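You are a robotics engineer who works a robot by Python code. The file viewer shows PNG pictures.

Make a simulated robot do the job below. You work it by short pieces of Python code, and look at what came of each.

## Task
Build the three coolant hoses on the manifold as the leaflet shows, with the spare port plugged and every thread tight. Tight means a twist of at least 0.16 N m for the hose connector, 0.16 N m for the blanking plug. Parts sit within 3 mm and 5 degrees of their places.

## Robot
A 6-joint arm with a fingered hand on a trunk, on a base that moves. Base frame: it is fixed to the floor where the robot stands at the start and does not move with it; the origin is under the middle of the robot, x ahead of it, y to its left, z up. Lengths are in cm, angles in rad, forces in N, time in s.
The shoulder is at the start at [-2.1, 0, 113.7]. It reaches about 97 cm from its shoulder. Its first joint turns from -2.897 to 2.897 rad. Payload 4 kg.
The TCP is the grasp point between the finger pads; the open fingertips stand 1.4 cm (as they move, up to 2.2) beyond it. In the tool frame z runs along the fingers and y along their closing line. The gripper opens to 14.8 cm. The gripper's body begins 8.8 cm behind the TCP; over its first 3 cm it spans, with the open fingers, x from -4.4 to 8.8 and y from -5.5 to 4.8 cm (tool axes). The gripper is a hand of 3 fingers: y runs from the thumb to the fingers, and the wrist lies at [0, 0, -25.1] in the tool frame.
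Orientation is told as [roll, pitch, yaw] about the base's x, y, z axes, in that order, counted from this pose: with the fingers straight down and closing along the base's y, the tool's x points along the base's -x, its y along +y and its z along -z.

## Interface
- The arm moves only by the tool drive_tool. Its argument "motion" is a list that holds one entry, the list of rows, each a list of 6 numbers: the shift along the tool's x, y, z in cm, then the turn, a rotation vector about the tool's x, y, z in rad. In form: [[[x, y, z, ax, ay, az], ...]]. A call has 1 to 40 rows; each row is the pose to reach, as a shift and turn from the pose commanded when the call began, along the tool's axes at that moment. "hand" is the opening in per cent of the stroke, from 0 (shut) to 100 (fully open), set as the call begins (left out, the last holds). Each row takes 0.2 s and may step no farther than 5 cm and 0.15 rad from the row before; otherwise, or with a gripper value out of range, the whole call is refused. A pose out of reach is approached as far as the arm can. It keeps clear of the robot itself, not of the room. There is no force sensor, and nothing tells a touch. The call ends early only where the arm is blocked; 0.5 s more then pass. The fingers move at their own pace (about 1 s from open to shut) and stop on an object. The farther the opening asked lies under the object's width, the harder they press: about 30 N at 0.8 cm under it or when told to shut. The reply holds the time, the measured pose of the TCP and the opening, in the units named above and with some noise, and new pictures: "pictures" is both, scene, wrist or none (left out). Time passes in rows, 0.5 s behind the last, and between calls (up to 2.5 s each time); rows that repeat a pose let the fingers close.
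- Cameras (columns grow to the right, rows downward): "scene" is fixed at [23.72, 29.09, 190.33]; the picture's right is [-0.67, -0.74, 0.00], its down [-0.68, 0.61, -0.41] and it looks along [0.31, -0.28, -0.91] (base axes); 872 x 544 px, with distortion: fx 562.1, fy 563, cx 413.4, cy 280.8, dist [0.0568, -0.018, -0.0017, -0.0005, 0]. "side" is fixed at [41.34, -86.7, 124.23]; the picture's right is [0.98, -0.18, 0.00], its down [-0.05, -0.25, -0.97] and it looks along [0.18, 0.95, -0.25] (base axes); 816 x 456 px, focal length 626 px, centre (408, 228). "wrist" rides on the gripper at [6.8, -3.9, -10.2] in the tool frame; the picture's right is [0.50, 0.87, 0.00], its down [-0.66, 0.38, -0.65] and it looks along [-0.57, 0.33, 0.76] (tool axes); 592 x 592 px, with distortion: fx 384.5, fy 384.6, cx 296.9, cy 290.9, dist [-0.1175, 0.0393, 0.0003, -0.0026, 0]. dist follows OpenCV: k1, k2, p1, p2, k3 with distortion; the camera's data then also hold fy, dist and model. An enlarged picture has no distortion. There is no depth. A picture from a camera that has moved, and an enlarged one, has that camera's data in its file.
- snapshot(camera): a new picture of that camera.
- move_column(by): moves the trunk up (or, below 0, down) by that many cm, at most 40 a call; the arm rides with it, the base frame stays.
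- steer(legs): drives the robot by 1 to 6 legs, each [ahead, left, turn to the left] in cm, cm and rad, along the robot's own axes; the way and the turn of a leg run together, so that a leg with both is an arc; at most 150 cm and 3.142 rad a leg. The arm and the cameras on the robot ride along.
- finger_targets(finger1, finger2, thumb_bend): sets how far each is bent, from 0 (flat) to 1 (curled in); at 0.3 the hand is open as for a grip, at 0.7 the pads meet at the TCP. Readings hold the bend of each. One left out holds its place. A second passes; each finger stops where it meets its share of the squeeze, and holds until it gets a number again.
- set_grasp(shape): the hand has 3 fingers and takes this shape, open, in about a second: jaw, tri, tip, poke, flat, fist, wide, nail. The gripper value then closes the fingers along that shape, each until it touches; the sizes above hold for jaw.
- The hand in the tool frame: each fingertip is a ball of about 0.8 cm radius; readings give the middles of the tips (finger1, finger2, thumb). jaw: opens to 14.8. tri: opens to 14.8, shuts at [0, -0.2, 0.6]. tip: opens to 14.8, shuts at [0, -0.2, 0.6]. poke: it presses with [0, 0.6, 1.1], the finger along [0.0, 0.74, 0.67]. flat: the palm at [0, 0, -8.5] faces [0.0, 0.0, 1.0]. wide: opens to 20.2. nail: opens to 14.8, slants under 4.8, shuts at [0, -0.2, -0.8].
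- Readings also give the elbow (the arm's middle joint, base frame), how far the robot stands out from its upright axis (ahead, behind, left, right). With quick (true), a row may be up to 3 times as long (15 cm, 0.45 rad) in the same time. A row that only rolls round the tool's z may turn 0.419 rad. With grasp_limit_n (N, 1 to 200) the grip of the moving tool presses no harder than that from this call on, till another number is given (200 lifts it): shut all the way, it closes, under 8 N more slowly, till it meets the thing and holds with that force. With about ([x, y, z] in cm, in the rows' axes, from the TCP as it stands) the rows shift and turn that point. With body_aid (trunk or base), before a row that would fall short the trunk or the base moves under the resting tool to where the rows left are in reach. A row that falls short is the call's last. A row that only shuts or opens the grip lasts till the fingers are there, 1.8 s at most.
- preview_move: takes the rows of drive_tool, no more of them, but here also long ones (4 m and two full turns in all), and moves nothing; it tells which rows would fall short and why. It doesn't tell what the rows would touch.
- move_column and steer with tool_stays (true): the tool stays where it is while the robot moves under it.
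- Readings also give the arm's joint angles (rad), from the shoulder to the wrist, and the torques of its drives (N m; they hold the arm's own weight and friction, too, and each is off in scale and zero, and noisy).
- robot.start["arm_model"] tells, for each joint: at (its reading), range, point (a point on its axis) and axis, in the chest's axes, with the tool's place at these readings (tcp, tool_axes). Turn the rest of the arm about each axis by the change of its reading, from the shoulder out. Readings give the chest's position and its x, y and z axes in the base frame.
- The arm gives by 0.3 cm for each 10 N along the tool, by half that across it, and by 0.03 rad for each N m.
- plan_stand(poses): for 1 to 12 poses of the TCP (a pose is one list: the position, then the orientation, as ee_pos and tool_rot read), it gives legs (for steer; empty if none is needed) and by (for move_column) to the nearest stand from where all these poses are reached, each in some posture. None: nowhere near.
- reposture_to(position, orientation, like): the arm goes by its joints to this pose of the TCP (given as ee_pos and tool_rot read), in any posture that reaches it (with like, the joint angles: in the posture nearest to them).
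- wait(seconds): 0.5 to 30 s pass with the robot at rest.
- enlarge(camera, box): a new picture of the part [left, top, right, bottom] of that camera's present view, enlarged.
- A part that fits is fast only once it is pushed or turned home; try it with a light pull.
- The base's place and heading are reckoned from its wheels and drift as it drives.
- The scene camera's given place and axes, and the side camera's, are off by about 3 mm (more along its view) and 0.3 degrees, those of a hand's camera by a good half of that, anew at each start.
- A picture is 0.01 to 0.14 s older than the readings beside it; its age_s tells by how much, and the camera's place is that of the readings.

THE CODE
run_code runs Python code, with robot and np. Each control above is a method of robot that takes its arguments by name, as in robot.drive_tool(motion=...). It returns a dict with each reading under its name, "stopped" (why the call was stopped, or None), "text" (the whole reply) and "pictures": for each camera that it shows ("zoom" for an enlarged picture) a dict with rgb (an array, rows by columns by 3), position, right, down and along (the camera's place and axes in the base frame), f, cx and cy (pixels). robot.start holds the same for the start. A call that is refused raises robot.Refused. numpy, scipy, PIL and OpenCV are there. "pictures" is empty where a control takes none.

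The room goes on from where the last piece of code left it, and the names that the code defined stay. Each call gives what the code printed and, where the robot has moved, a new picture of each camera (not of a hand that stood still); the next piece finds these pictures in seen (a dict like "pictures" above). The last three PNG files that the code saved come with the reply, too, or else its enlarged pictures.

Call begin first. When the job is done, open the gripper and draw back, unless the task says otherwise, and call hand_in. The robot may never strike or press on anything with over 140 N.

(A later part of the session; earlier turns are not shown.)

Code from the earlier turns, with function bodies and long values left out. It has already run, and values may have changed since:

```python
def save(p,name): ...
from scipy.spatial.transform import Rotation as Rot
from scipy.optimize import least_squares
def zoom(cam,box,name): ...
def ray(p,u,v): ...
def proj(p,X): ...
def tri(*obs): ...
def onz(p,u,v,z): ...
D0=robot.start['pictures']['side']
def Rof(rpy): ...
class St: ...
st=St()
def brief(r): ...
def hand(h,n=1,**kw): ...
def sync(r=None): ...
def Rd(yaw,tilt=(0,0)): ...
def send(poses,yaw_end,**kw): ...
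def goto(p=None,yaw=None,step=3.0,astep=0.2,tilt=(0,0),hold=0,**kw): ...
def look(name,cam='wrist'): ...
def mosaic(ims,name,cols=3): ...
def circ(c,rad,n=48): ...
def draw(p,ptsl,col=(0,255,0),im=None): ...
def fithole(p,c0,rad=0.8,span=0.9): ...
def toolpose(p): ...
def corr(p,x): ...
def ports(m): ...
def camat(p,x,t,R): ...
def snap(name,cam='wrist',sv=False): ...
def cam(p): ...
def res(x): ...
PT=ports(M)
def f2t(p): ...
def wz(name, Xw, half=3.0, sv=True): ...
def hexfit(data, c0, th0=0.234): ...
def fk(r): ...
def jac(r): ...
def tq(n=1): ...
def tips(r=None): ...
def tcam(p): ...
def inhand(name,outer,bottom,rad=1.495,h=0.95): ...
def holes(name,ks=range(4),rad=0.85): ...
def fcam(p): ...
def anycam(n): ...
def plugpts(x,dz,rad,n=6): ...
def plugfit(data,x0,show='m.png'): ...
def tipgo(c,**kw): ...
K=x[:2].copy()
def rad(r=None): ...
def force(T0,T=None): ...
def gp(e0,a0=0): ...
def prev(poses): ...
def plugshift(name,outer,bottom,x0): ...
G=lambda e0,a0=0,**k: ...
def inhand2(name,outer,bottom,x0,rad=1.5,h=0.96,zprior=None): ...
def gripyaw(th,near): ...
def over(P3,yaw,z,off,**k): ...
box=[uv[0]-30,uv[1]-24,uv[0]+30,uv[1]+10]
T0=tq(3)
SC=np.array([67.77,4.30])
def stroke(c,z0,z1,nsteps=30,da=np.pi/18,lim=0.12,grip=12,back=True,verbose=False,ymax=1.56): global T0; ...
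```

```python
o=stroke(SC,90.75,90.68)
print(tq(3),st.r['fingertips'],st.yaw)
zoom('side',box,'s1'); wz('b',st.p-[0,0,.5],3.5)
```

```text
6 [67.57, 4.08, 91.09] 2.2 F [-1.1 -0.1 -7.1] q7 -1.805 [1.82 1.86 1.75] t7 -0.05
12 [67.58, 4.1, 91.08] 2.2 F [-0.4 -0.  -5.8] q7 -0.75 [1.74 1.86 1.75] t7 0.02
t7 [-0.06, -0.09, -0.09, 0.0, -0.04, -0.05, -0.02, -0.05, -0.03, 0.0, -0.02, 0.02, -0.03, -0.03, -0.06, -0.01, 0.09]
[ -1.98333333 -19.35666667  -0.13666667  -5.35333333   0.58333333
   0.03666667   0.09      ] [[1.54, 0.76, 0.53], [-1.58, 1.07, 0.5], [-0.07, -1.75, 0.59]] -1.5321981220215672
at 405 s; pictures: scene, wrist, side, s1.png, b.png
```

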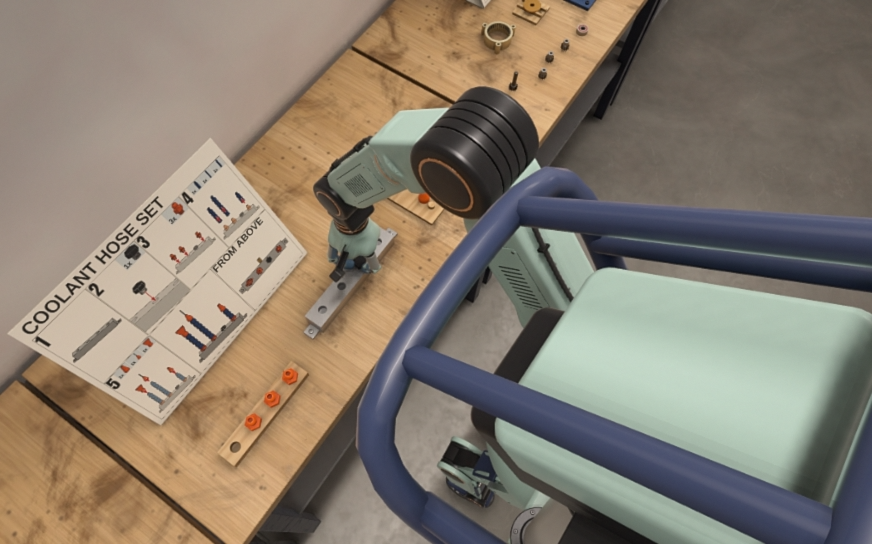

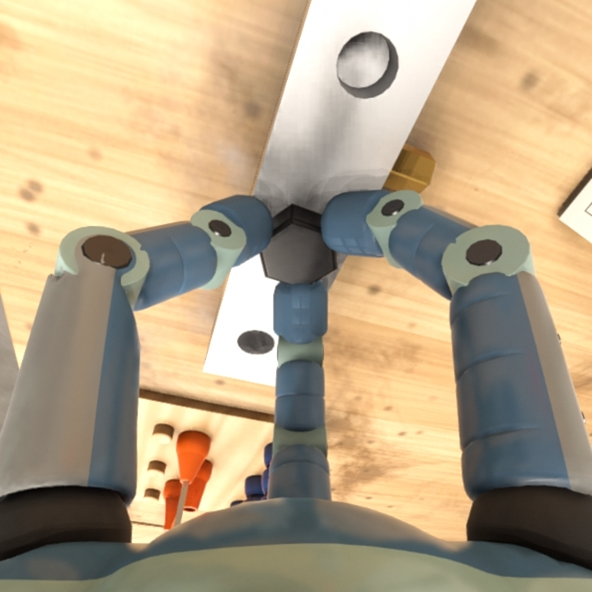

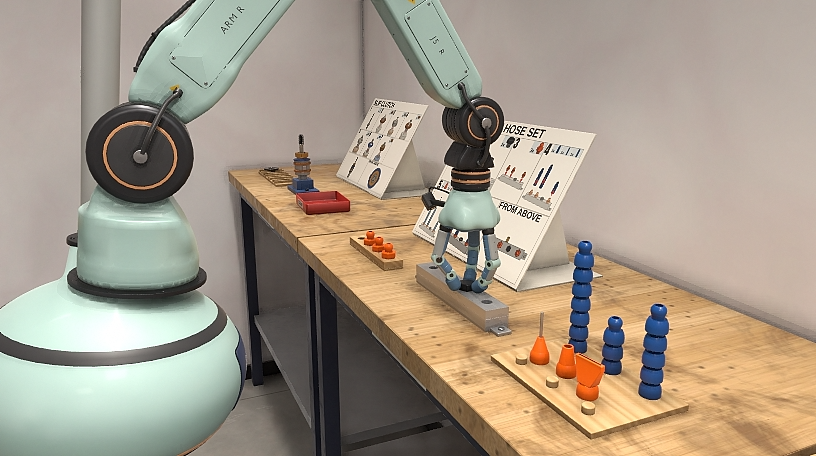

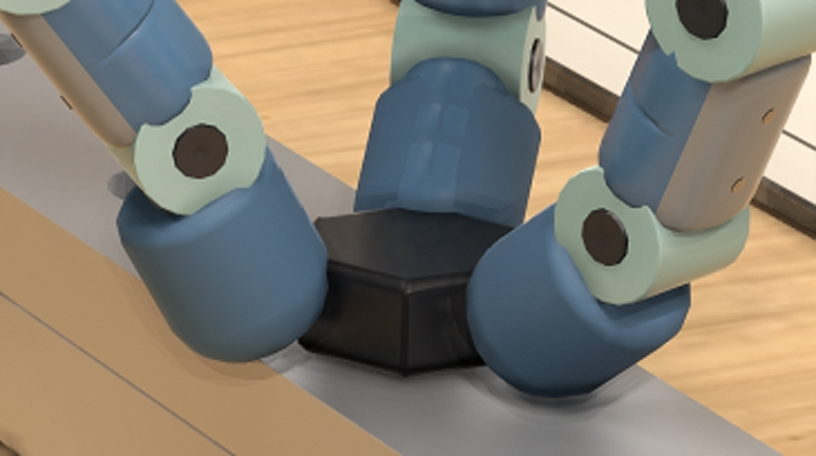

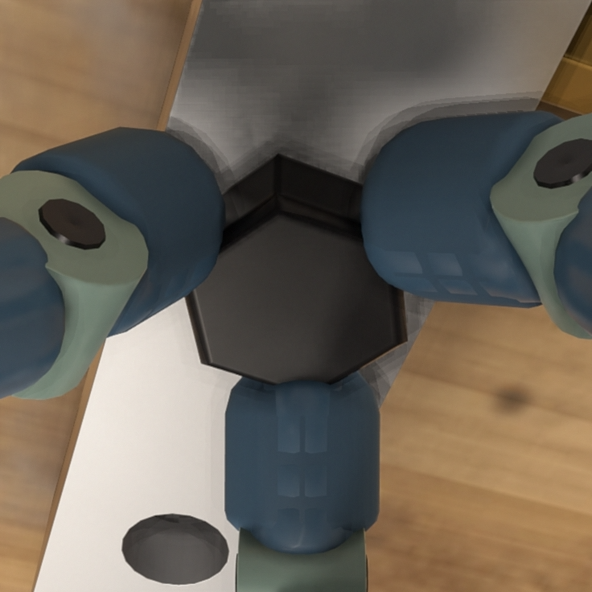

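```python
def tighten(c,z,target=0.26,da=0.05,nmax=14,grip=18,base=-0.05):
    hand(0,grasp_limit_n=grip,n=2); best=0
    for i in range(nmax):
        goto([*c,z],yaw=st.yaw-da); T=tq(3); t=T[6]-base; best=max(best,t)
        print(i,round(st.yaw,3),st.r['ee_pos'],st.r['opening'],'F',force(T0,T).round(1),'twist',round(t,3),rad()[0])
        if t>=target or t<best-0.08: break
    return best
tighten(SC,90.6)
zoom('side',box,'s1'); wz('b',st.p-[0,0,.5],3.5)
```

```text
0 -1.582 [67.54, 4.08, 91.03] 2.21 F [-0.3 -0.6 -1. ] twist 0.193 [1.72 1.91 1.75]
1 -1.632 [67.86, 4.12, 90.88] 2.21 F [ 0.4 -0.5 -0.2] twist 0.22 [1.78 1.91 1.75]
2 -1.682 [67.86, 4.12, 90.88] 2.22 F [ 0.5 -1.1 -0.1] twist 0.22 [1.78 1.91 1.58]
3 -1.732 [67.86, 4.12, 90.88] 2.22 F [ 0.5 -1.1 -0.4] twist 0.29 [1.78 1.91 1.81]
at 412 s; pictures: scene, wrist, side, s1.png, b.png
```

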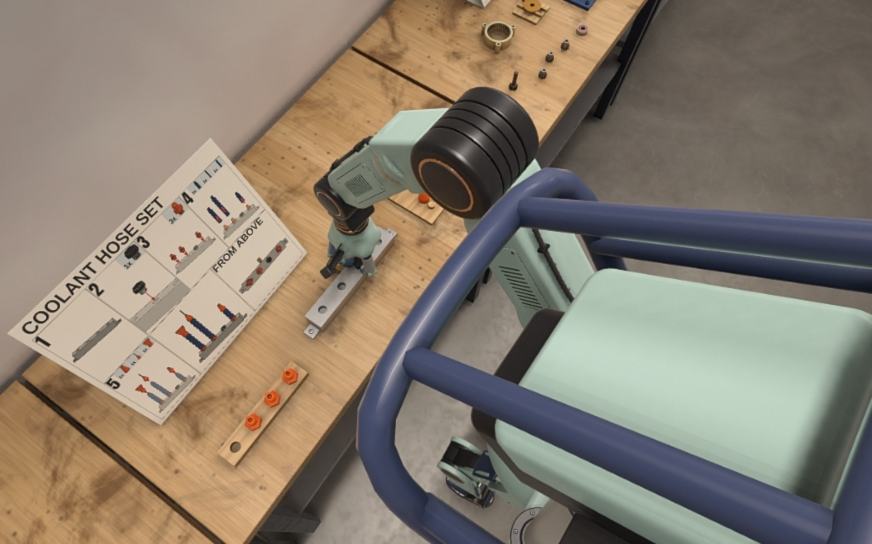

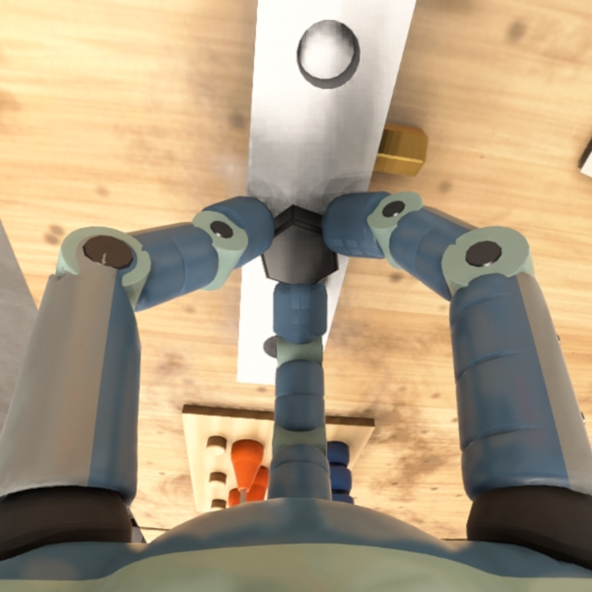

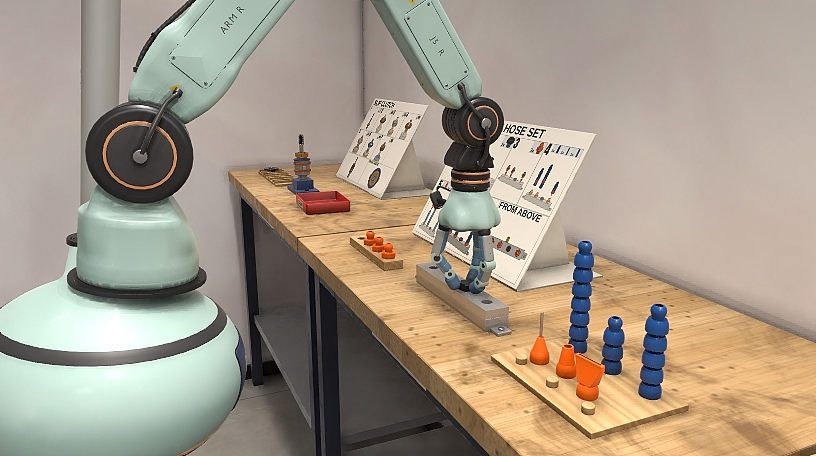

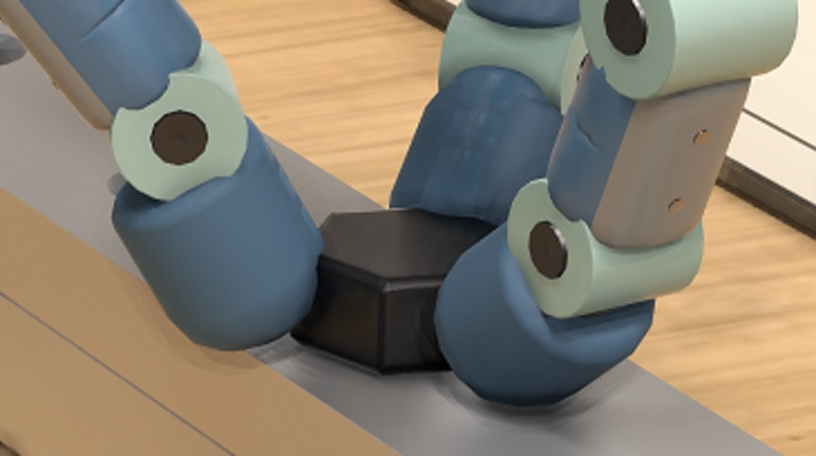

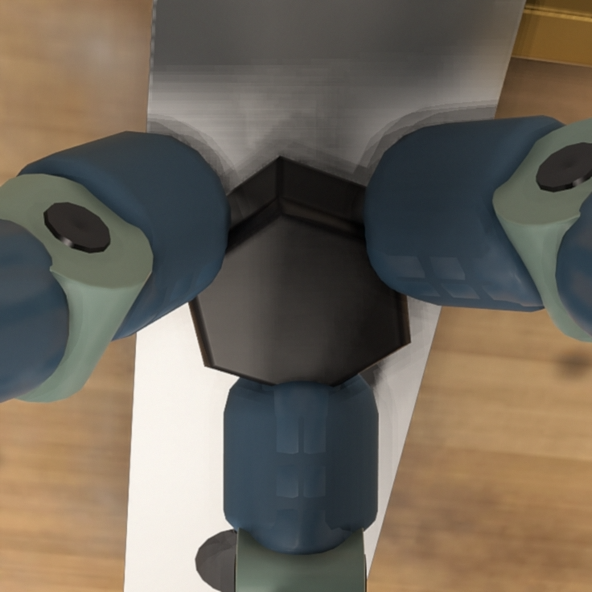

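```python
hand(24,n=2); print(tq(3)); goto([*SC,93],step=0.7); zoom('side',box,'s1')
goto([*SC,97]); YC=0.234+np.pi/2-np.pi/3   # fingers on the drawn corners
goto([*K,97],yaw=YC); goto([*K,92.5],step=1.5,hold=2); wz('k0',[*K,89.5],3)
goto(yaw=YC-2.094,astep=0.35,hold=2); wz('k1',[*K,89.5],3); goto(yaw=YC,astep=0.35,hold=1)
```

```text
[ -0.89       -17.51        -0.12333333  -4.88333333   0.09
  -0.15        -0.05666667]
at 425 s; pictures: scene, wrist, side, s1.png, k0.png, k1.png
```

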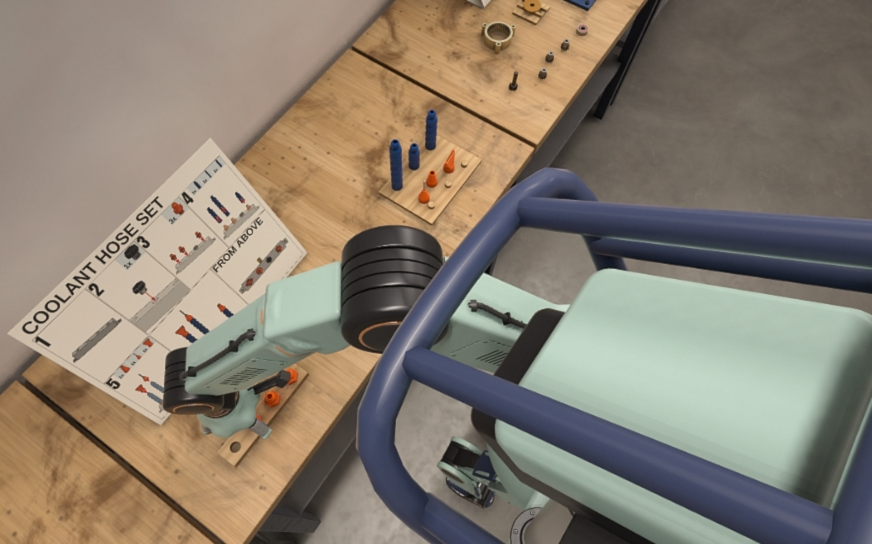

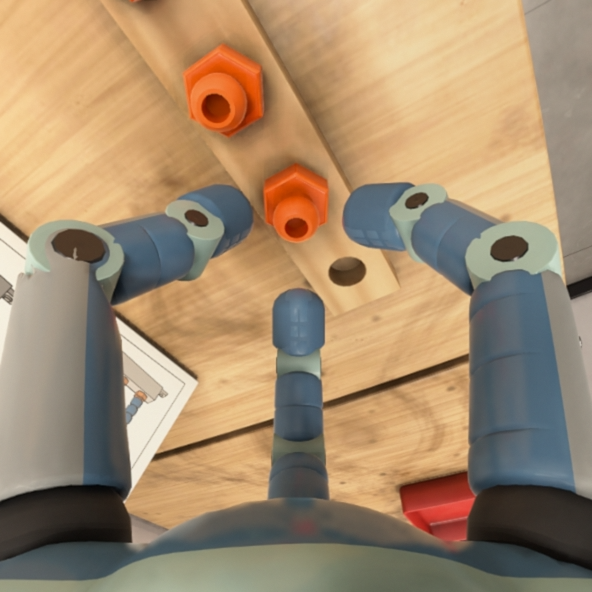

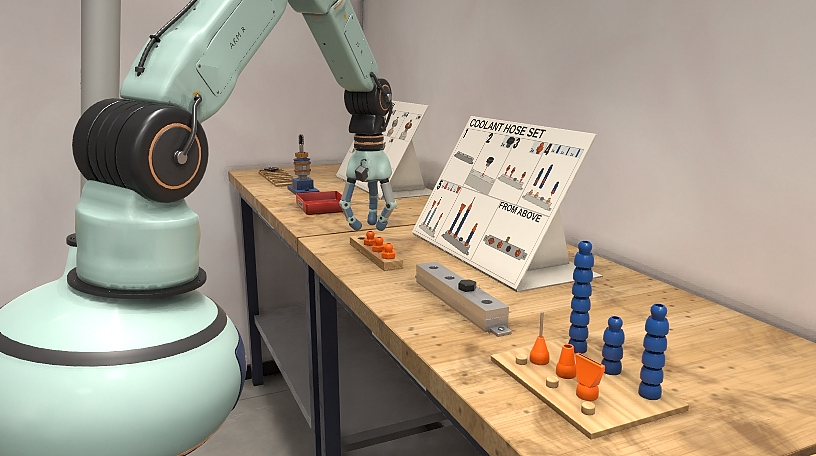

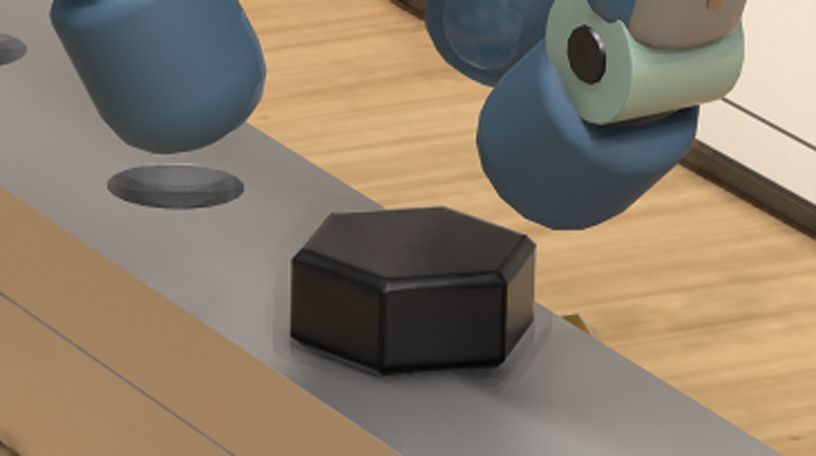

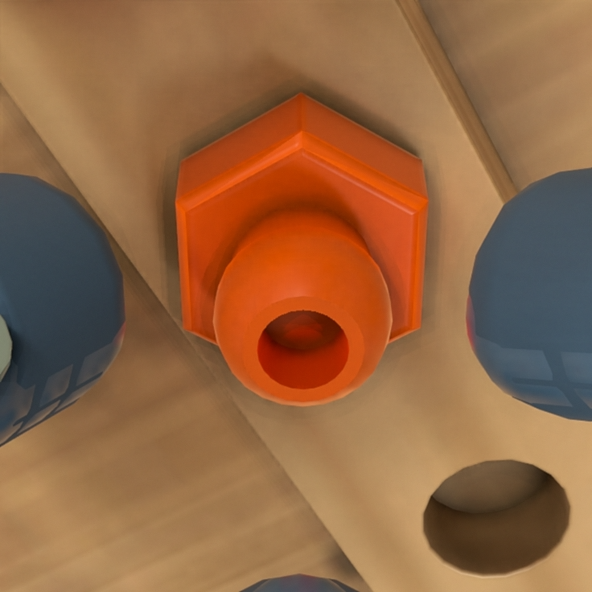

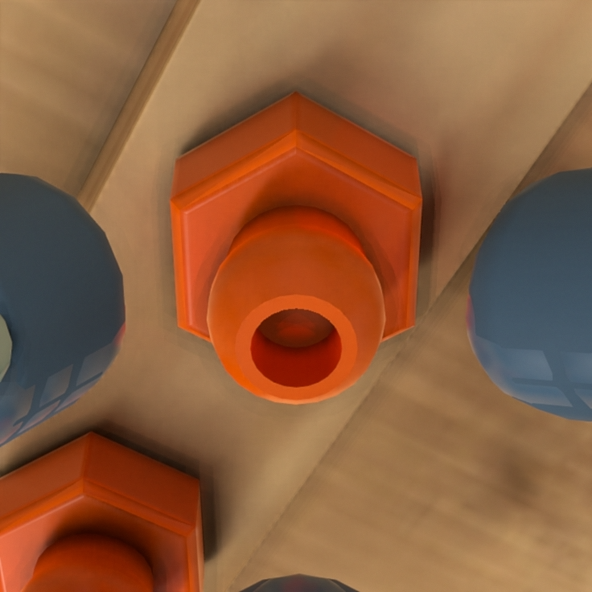

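```python
x=hexfit([('k0','o',[(302,131),(428,201),(419,329),(184,332),(176,203)]),('k0','b',[(301,93),(421,160),(182,161)]),('k1','o',[(296,131),(422,199),(414,325),(179,327),(171,202)]),('k1','b',[(296,92),(416,159),(177,160)])],[*K,89.1])
print('bore',tri((cam('k0'),303.5,350),(cam('k1'),296,348)))
def pickcon(c,yaw):
    global T0
    goto([*c,91.5],yaw=yaw); hand(23); goto([*c,89.9],step=0.6); T0=tq(2)
    for z in (89.5,89.35,89.2,89.1,89.0):
        goto([*c,z]); F=force(T0); print(z,st.r['ee_pos'],F.round(1))
        if F[2]>2 and z<89.3: break
    hand(0,grasp_limit_n=8); hand(0,n=4); print(st.r['opening'],rad(),force(T0).round(1))
    goto([*c,89.8],step=0.15); print(st.r['opening'],rad(),force(T0).round(1)); wz('a',st.p-[0,0,0.4],3.5)
    goto([*c,91.0],step=0.3,hold=3); print(st.r['opening'],rad(),force(T0).round(1)); wz('b',st.p-[0,0,0.4],3.5)
K=x[:2].copy(); pickcon(K,gripyaw(x[2],YC)); zoom('side',[345,205,410,255],'c')
```

```text
['b', 'o'] [56.46  38.141  0.225 87.847  1.476 88.811  1.483] 2.6
bore (array([56.45, 38.14, 90.43]), [0.04, 0.04])
89.5 [56.27, 37.82, 89.72] [ 0.4  0.  -0.4]
89.35 [56.4, 38.05, 89.6] [ 0. -0.  0.]
89.2 [56.33, 38.11, 89.51] [-0.1 -0.1  1. ]
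89.1 [56.45, 37.97, 89.31] [0.3 0.2 0.4]
89.0 [56.56, 37.86, 89.29] [ 0.6 -0.3  0.7]
2.24 (array([1.85, 1.99, 1.77]), np.float64(1.872), array([0.56, 0.49, 0.59])) [0.1 0.  0.6]
2.24 (array([1.85, 1.99, 1.77]), np.float64(1.872), array([0.56, 0.49, 0.59])) [0.2 0.1 0.2]
2.24 (array([1.85, 1.99, 1.77]), np.float64(1.872), array([0.56, 0.49, 0.59])) [-0.1  0.   1.2]
at 436 s; pictures: scene, wrist, side, a.png, b.png, c.png
```

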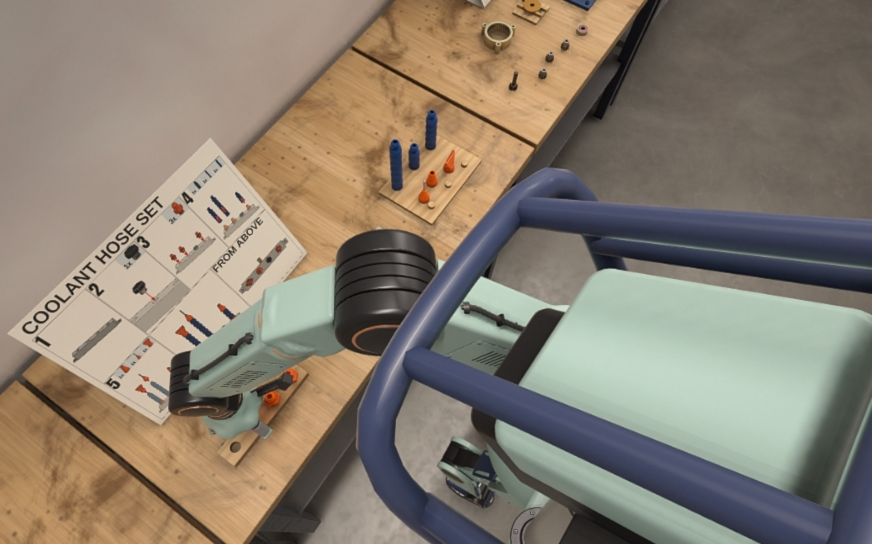

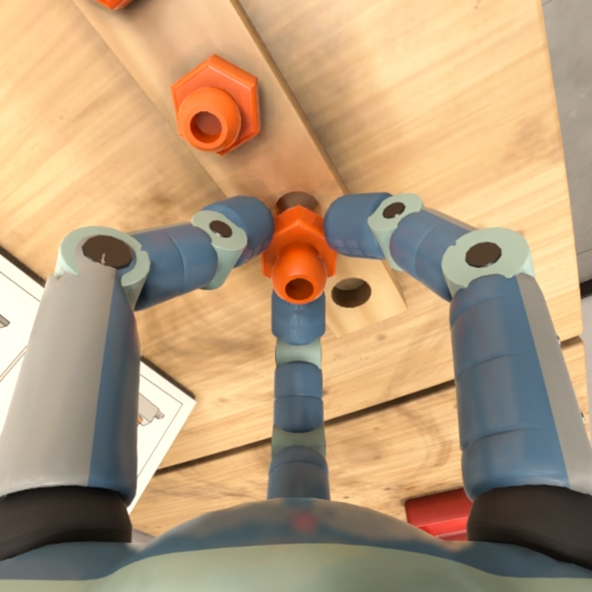

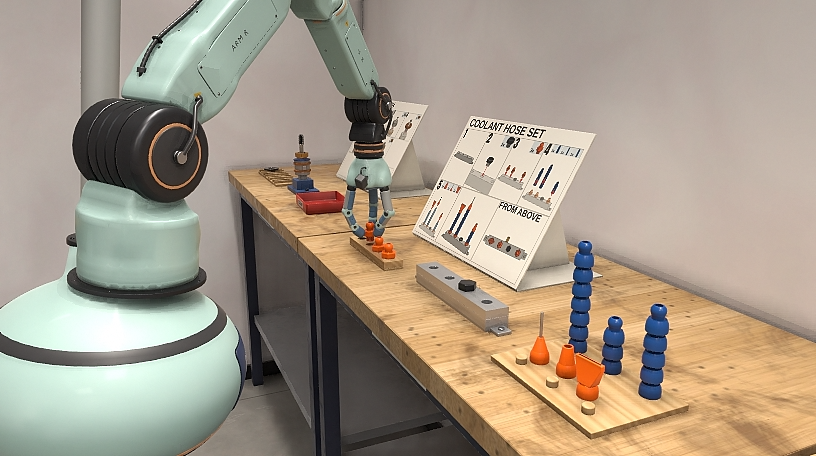

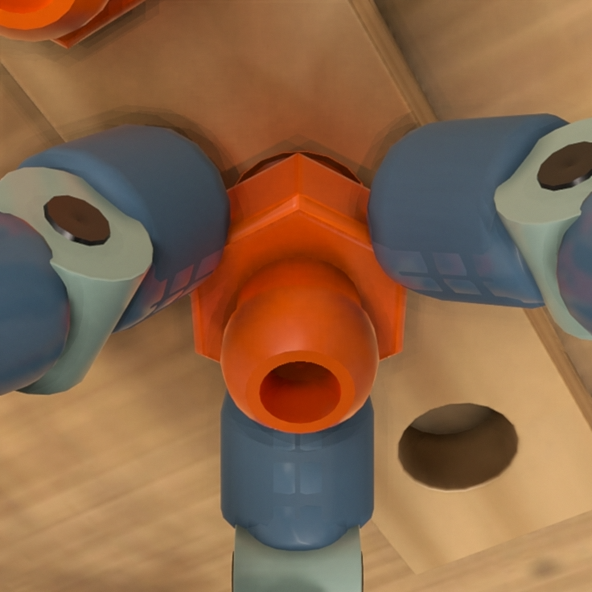

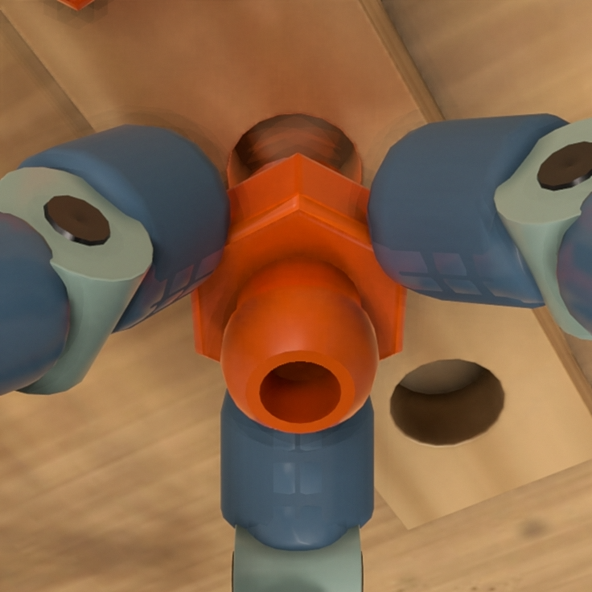

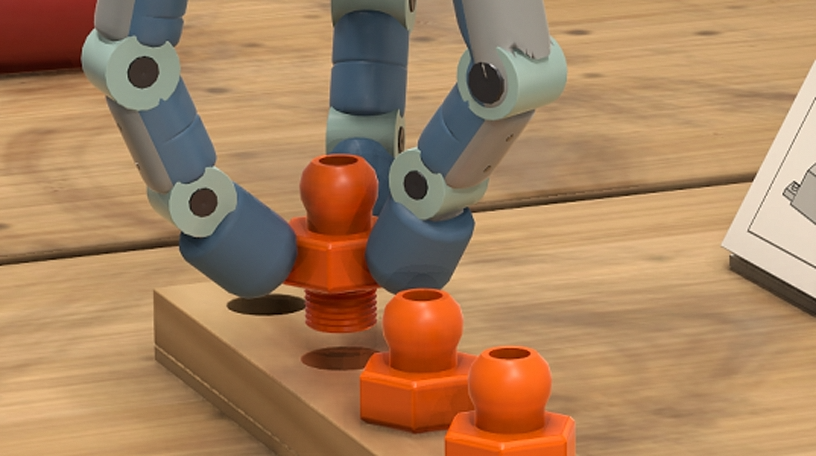

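```python
_send=send
def send(poses,yaw_end,**kw):
    r=_send(poses,yaw_end,**kw); st.log[-1]['cmd']=st.p.copy(); return r
def lag(n=6): 
    d=np.array([np.array(l['ee_pos'])-l['cmd'] for l in st.log[-n:] if 'cmd' in l]); return d.mean(0).round(2)
st.p=st.p+[0.0,0,0.22]
def coninhand(name,outer,bottom,bore,z=0.85):
    def model(x):
        Rr=Rot.from_rotvec([x[3],x[4],0]).as_matrix(); a=x[5]+np.arange(6)*np.pi/3
        f=lambda dz: np.stack([1.5*np.cos(a),1.5*np.sin(a),dz+0*a],1)@Rr.T+x[:3]
        return f(-0.48),f(0.48),x[:3]-2.1*Rr[:,2],x[:3]+1.3*Rr[:,2]
    def res(x):
        O,B,top,_=model(x); o=[]
        for pts,uvs in((O,outer),(B,bottom)):
            q=proj(tcam(name),pts)
            for uv in uvs: o.append(q[np.argmin(np.linalg.norm(q-uv,axis=1))]-uv)
        o.append(proj(tcam(name),top)-bore); o.append([(x[2]-z)/0.04])
        return np.concatenate(o)
    s=least_squares(res,[0,0,z,0,0,0.52]); print('con in hand',s.x.round(3),np.std(s.fun).round(1),'thread',model(s.x)[3].round(3)); return s.x,model(s.x)[3]
xi,thr=coninhand('b',[(299,196),(402,352),(197,354)],[(298,153)],(299.5,392),z=0.8)
goto(st.p+[0,0,3.5],step=1); goto([63,12,95],yaw=1.3,step=2); goto([PT[3][0],PT[3][1],95.5],yaw=1.35,step=2,hold=1); print(brief(st.r),rad())
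wz('a',st.p-[0,0,3.0],5); h1=holes('a',[3])
goto(yaw=1.35-2.5,astep=0.3,hold=2); wz('c',st.p-[0,0,3.0],5); h2=holes('c',[3]); goto(yaw=1.35,astep=0.3,hold=1); wz('b',st.p-[0,0,.4],3.5)
print(tri((cam('a'),*proj(cam('a'),PT[3]+h1[3])),(cam('c'),*proj(cam('c'),PT[3]+h2[3]))),PT[3],lag())
```

```text
con in hand [-0.035  0.072  0.843 -0.005  0.     0.517] 0.7 thread [-0.034  0.079  2.143]
t=442.7 pos=[69.15, -1.83, 95.51] rot=[-0.002, 0.007, 1.351] open=2.21 q=[0.218, 0.382, 0.0, 1.944, 0.03, 0.698, -2.911] tq=[-0.15, -17.52, -0.07, -5.28, -0.04, -0.29, -0.04] stop=None (array([1.75, 1.9 , 1.77]), np.float64(1.809), array([0.52, 0.5 , 0.59]))
port 3 [-0.103  0.228  0.   ] 0.854 19.7
port 3 [-0.014  0.047  0.   ] 0.849 17.2
(array([69.04, -1.47, 89.55]), [0.02, 0.02]) [69.11969441 -1.58126686 89.33130561] [ 0.03 -0.14  0.04]
at 448 s; pictures: scene, wrist, side, c.png, h.png, b.png
```

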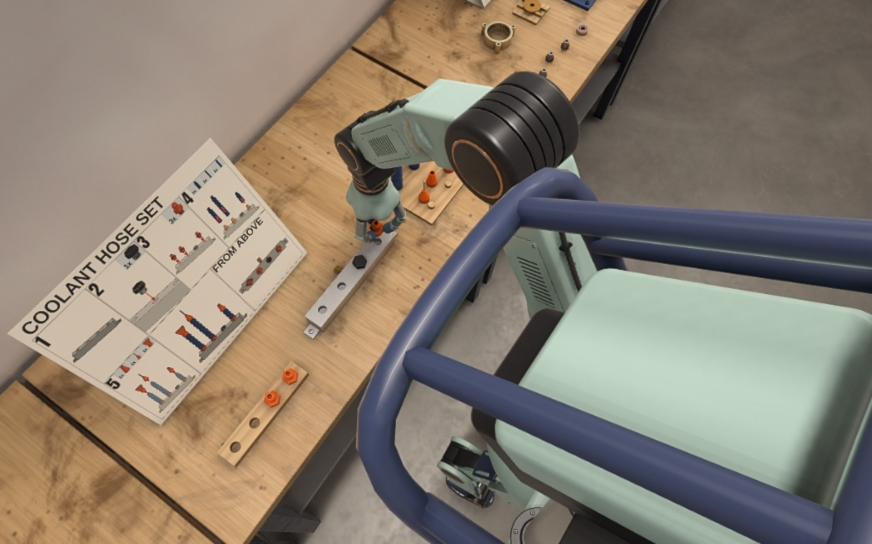

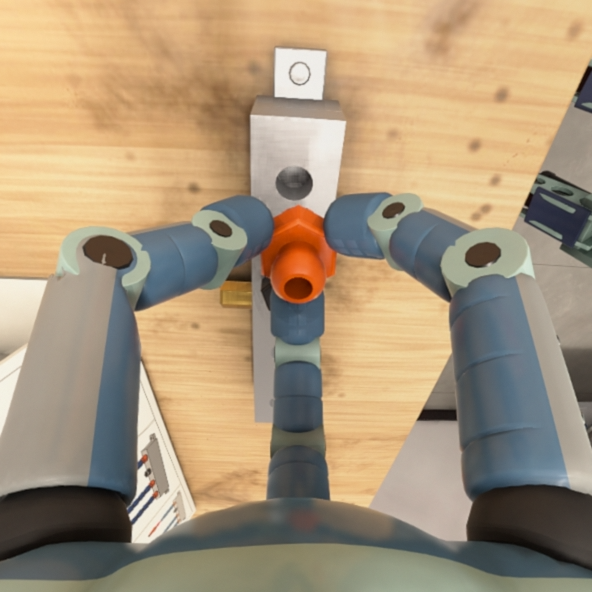

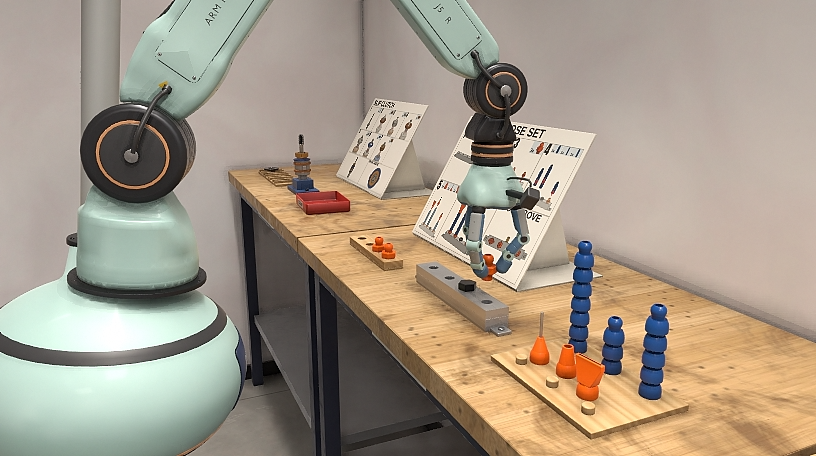

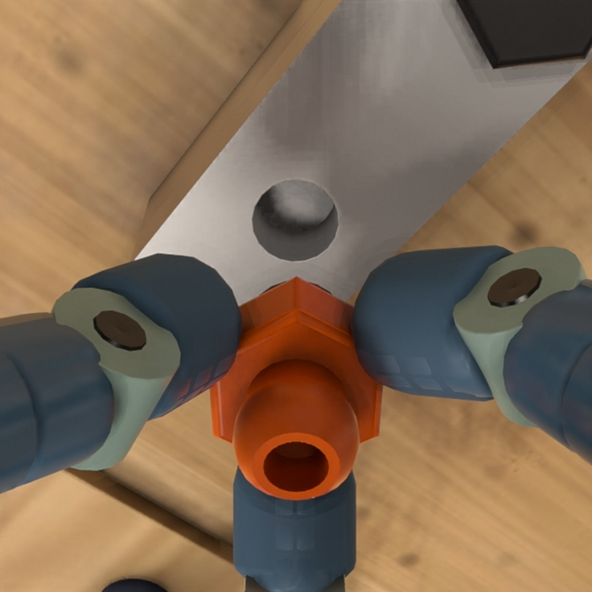

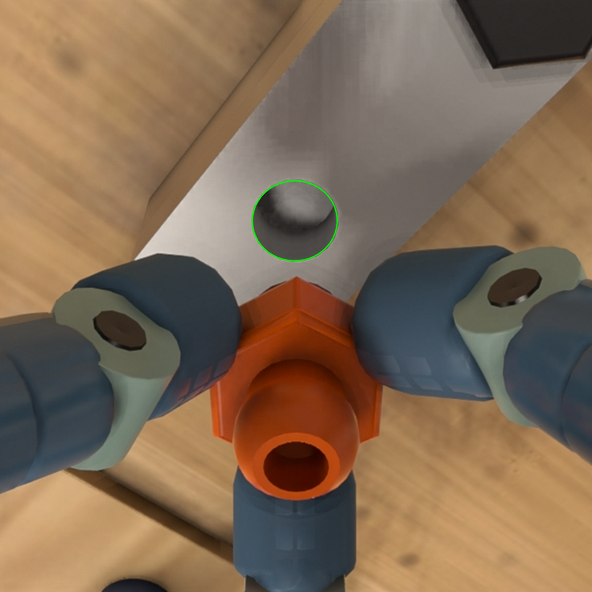

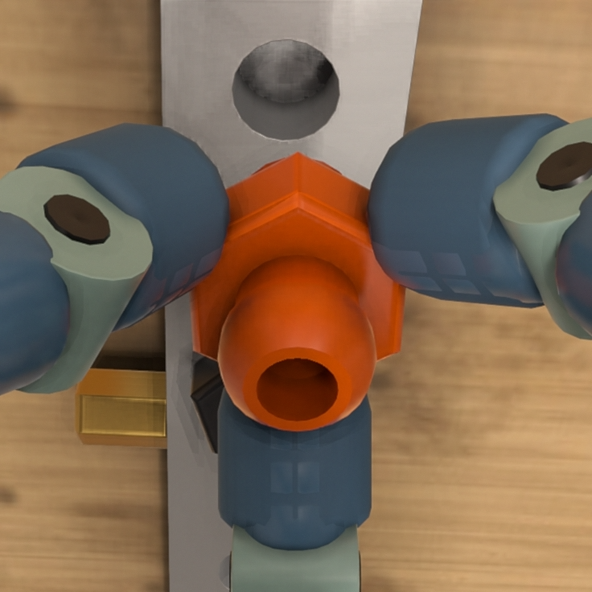

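```python
h3=holes('b',[3])
xi,thr=coninhand('b',[(298,195),(401,352),(195,352)],[(298,152)],(297,390),z=0.83)
def insert(PP,yaw,off,ztop=92.3,zmin=90.6):
    global T0
    over(PP,yaw,ztop+0.6,off,step=1); over(PP,yaw,ztop,off,step=0.3); T0=tq(2)
    uv=proj(fcam(D0),PP); global box; box=[uv[0]-30,uv[1]-26,uv[0]+30,uv[1]+8]; zoom('side',box,'s0')
    for z in np.arange(ztop-0.2,zmin,-0.12):
        over(PP,yaw,z,off); F=force(T0); print(round(z,2),st.r['ee_pos'],F.round(1),rad()[0])
        if F[2]>2.2: break
    zoom('side',box,'s1'); wz('b',st.p-[0,0,.4],3.5); return z
PP=np.array([69.03,-1.45,89.33]); off=thr[:2]
z=insert(PP,1.35,off)
```

```text
port 3 [0.085 0.125 0.   ] 0.843 18.7
con in hand [-0.041  0.062  0.863 -0.015  0.001  0.521] 0.5 thread [-0.039  0.081  2.163]
92.1 [69.1, -1.5, 92.1] [-0.2 -0.1  0.4] [1.83 2.02 1.77]
91.98 [69.01, -1.51, 92.03] [-0.1  0.   0.5] [1.83 2.02 1.77]
91.86 [69.09, -1.65, 91.99] [-0.2  0.1  0.2] [1.83 2.02 1.77]
91.74 [69.08, -1.65, 91.82] [ 1.  -1.   0.3] [1.83 1.88 1.77]
91.62 [69.06, -1.7, 91.8] [2.  0.7 1.6] [1.83 1.99 1.77]
91.5 [69.08, -1.65, 91.84] [1.1 0.2 5.7] [1.83 1.85 1.77]
at 452 s; pictures: scene, wrist, side, s0.png, s1.png, b.png
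```

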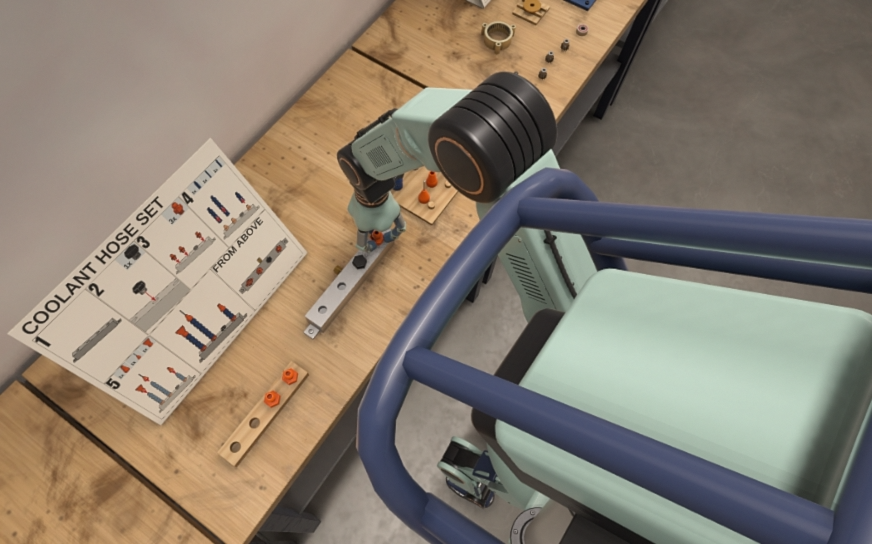

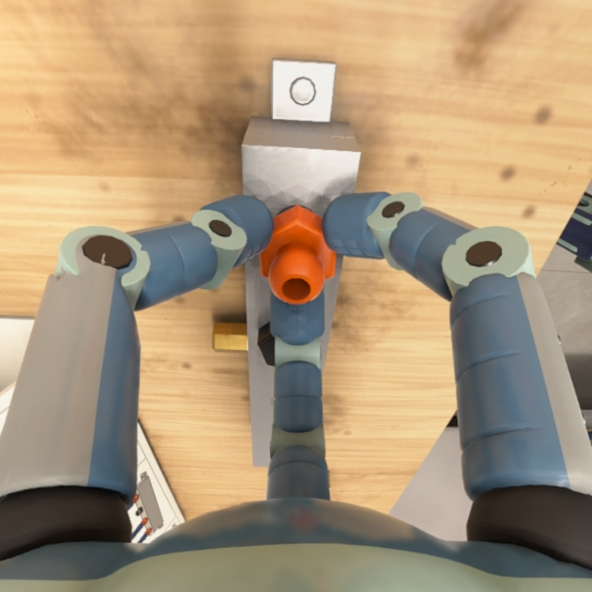

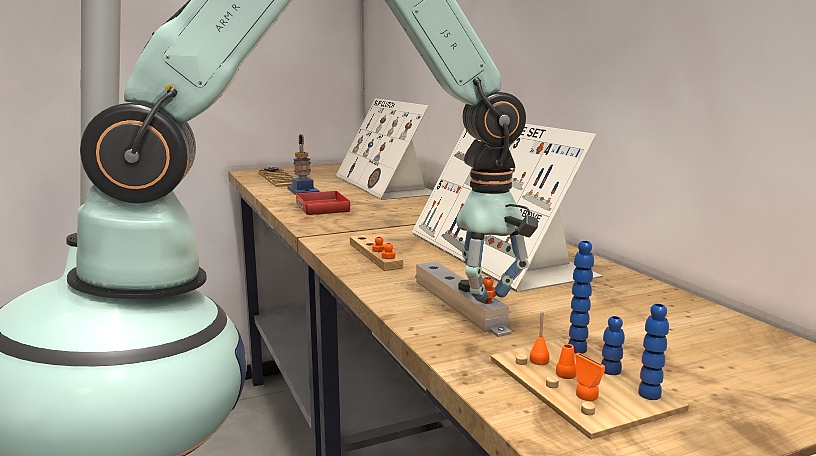

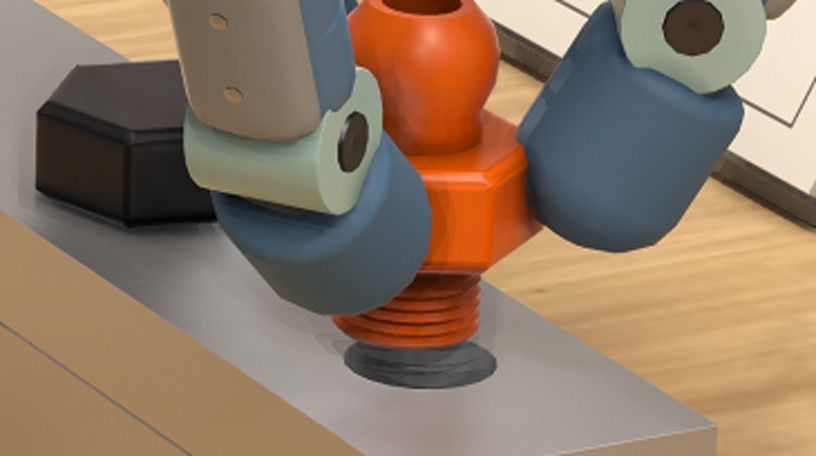

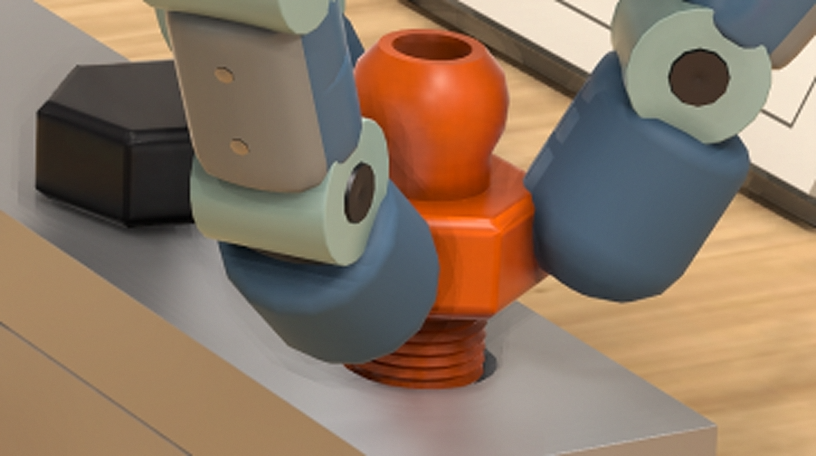

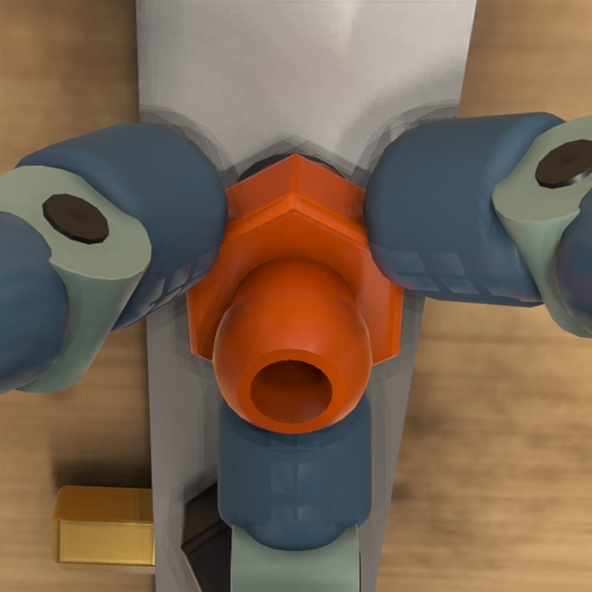

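```python
over(PP,1.35,92.3,off,step=0.4); PP=PP+[0.16,0.0,0]; over(PP,1.35,92.5,off); over(PP,1.35,92.15,off,hold=1); zoom('side',box,'s0'); wz('b',st.p-[0,0,1.5],3.0)
```

```text
at 455 s; pictures: scene, wrist, side, s0.png, b.png
```

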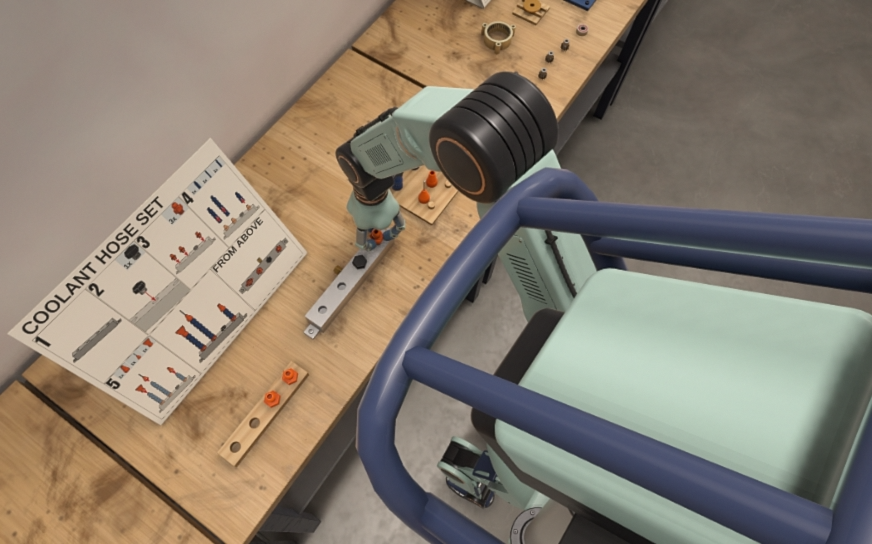

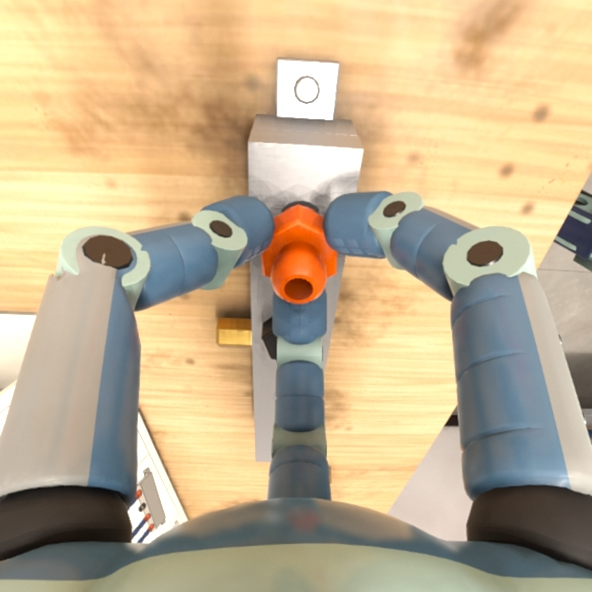

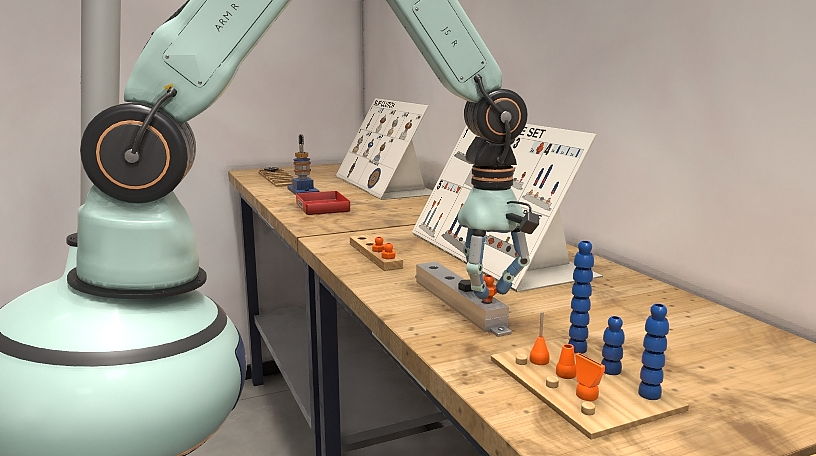

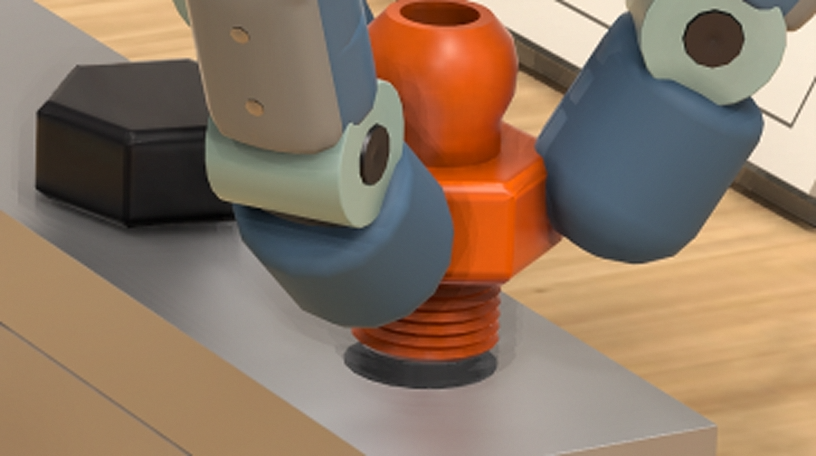

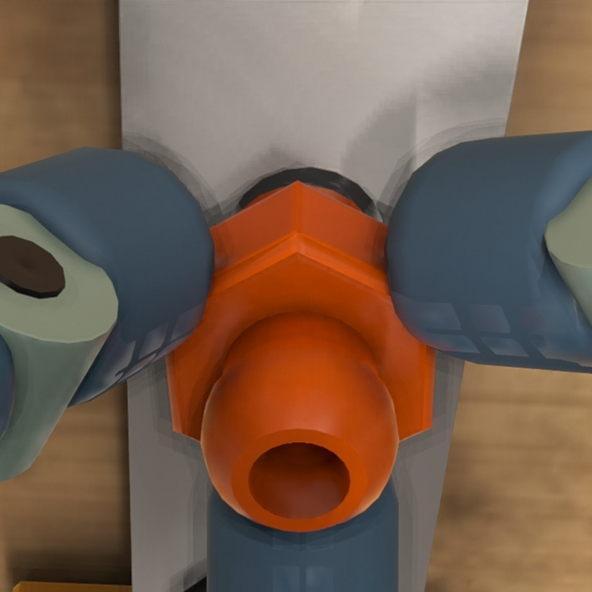

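```python
xi,thr=coninhand('b',[(297,233),(431,428),(174,430)],[(298,181)],(299.5,481),z=0.85)
def rimfit(name,uvs,z=89.36,c0=None):
    pts=np.array([onz(cam(name),u,v,z) for u,v in uvs])[:,:2]
    s=least_squares(lambda c:np.linalg.norm(pts-c,axis=1)-0.85,st.p[:2]); return s.x
hc=rimfit('b',[(238,207),(258,181),(305,167),(350,180),(380,212)]); tc=(st.p+st.R@thr)[:2]; print(hc,tc,hc-tc)
PP=PP+np.r_[np.clip(hc-tc,-0.1,0.1)*0.8,0]; print(PP)
over(PP,1.35,92.0,off); T0=tq(2)
for z in np.arange(91.85,90.7,-0.12):
    over(PP,1.35,z,off); F=force(T0); print(round(z,2),st.r['ee_pos'],F.round(1),rad()[0])
    if F[2]>2.2: break
zoom('side',box,'s1'); wz('b',st.p-[0,0,.4],3.5)
```

```text
con in hand [-0.005  0.066  0.859 -0.01   0.018  0.501] 0.6 thread [0.018 0.079 2.159]
[69.12535771 -1.52483673] [69.17979041 -1.50651347] [-0.0544327  -0.01832325]
[69.14645384 -1.4646586  89.33      ]
91.85 [69.11, -1.59, 91.88] [-0.1 -0.1  0.8] [1.83 1.92 1.77]
91.73 [69.13, -1.65, 91.77] [ 0.1 -0.1  1. ] [1.83 1.92 1.77]
91.61 [69.17, -1.75, 91.65] [0.1 0.1 0.6] [1.83 1.92 1.77]
91.49 [69.16, -1.75, 91.66] [ 0.2  0.1 -0.2] [1.83 1.92 1.77]
91.37 [69.17, -1.63, 91.4] [ 1.7 -0.8 -1.1] [1.82 1.92 1.77]
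91.25 [69.16, -1.62, 91.41] [ 1.7 -2.3  1.7] [1.82 1.92 1.77]
91.13 [69.16, -1.61, 91.38] [ 1.4 -2.4  4.2] [1.82 1.92 1.77]
at 459 s; pictures: scene, wrist, side, s1.png, b.png
```

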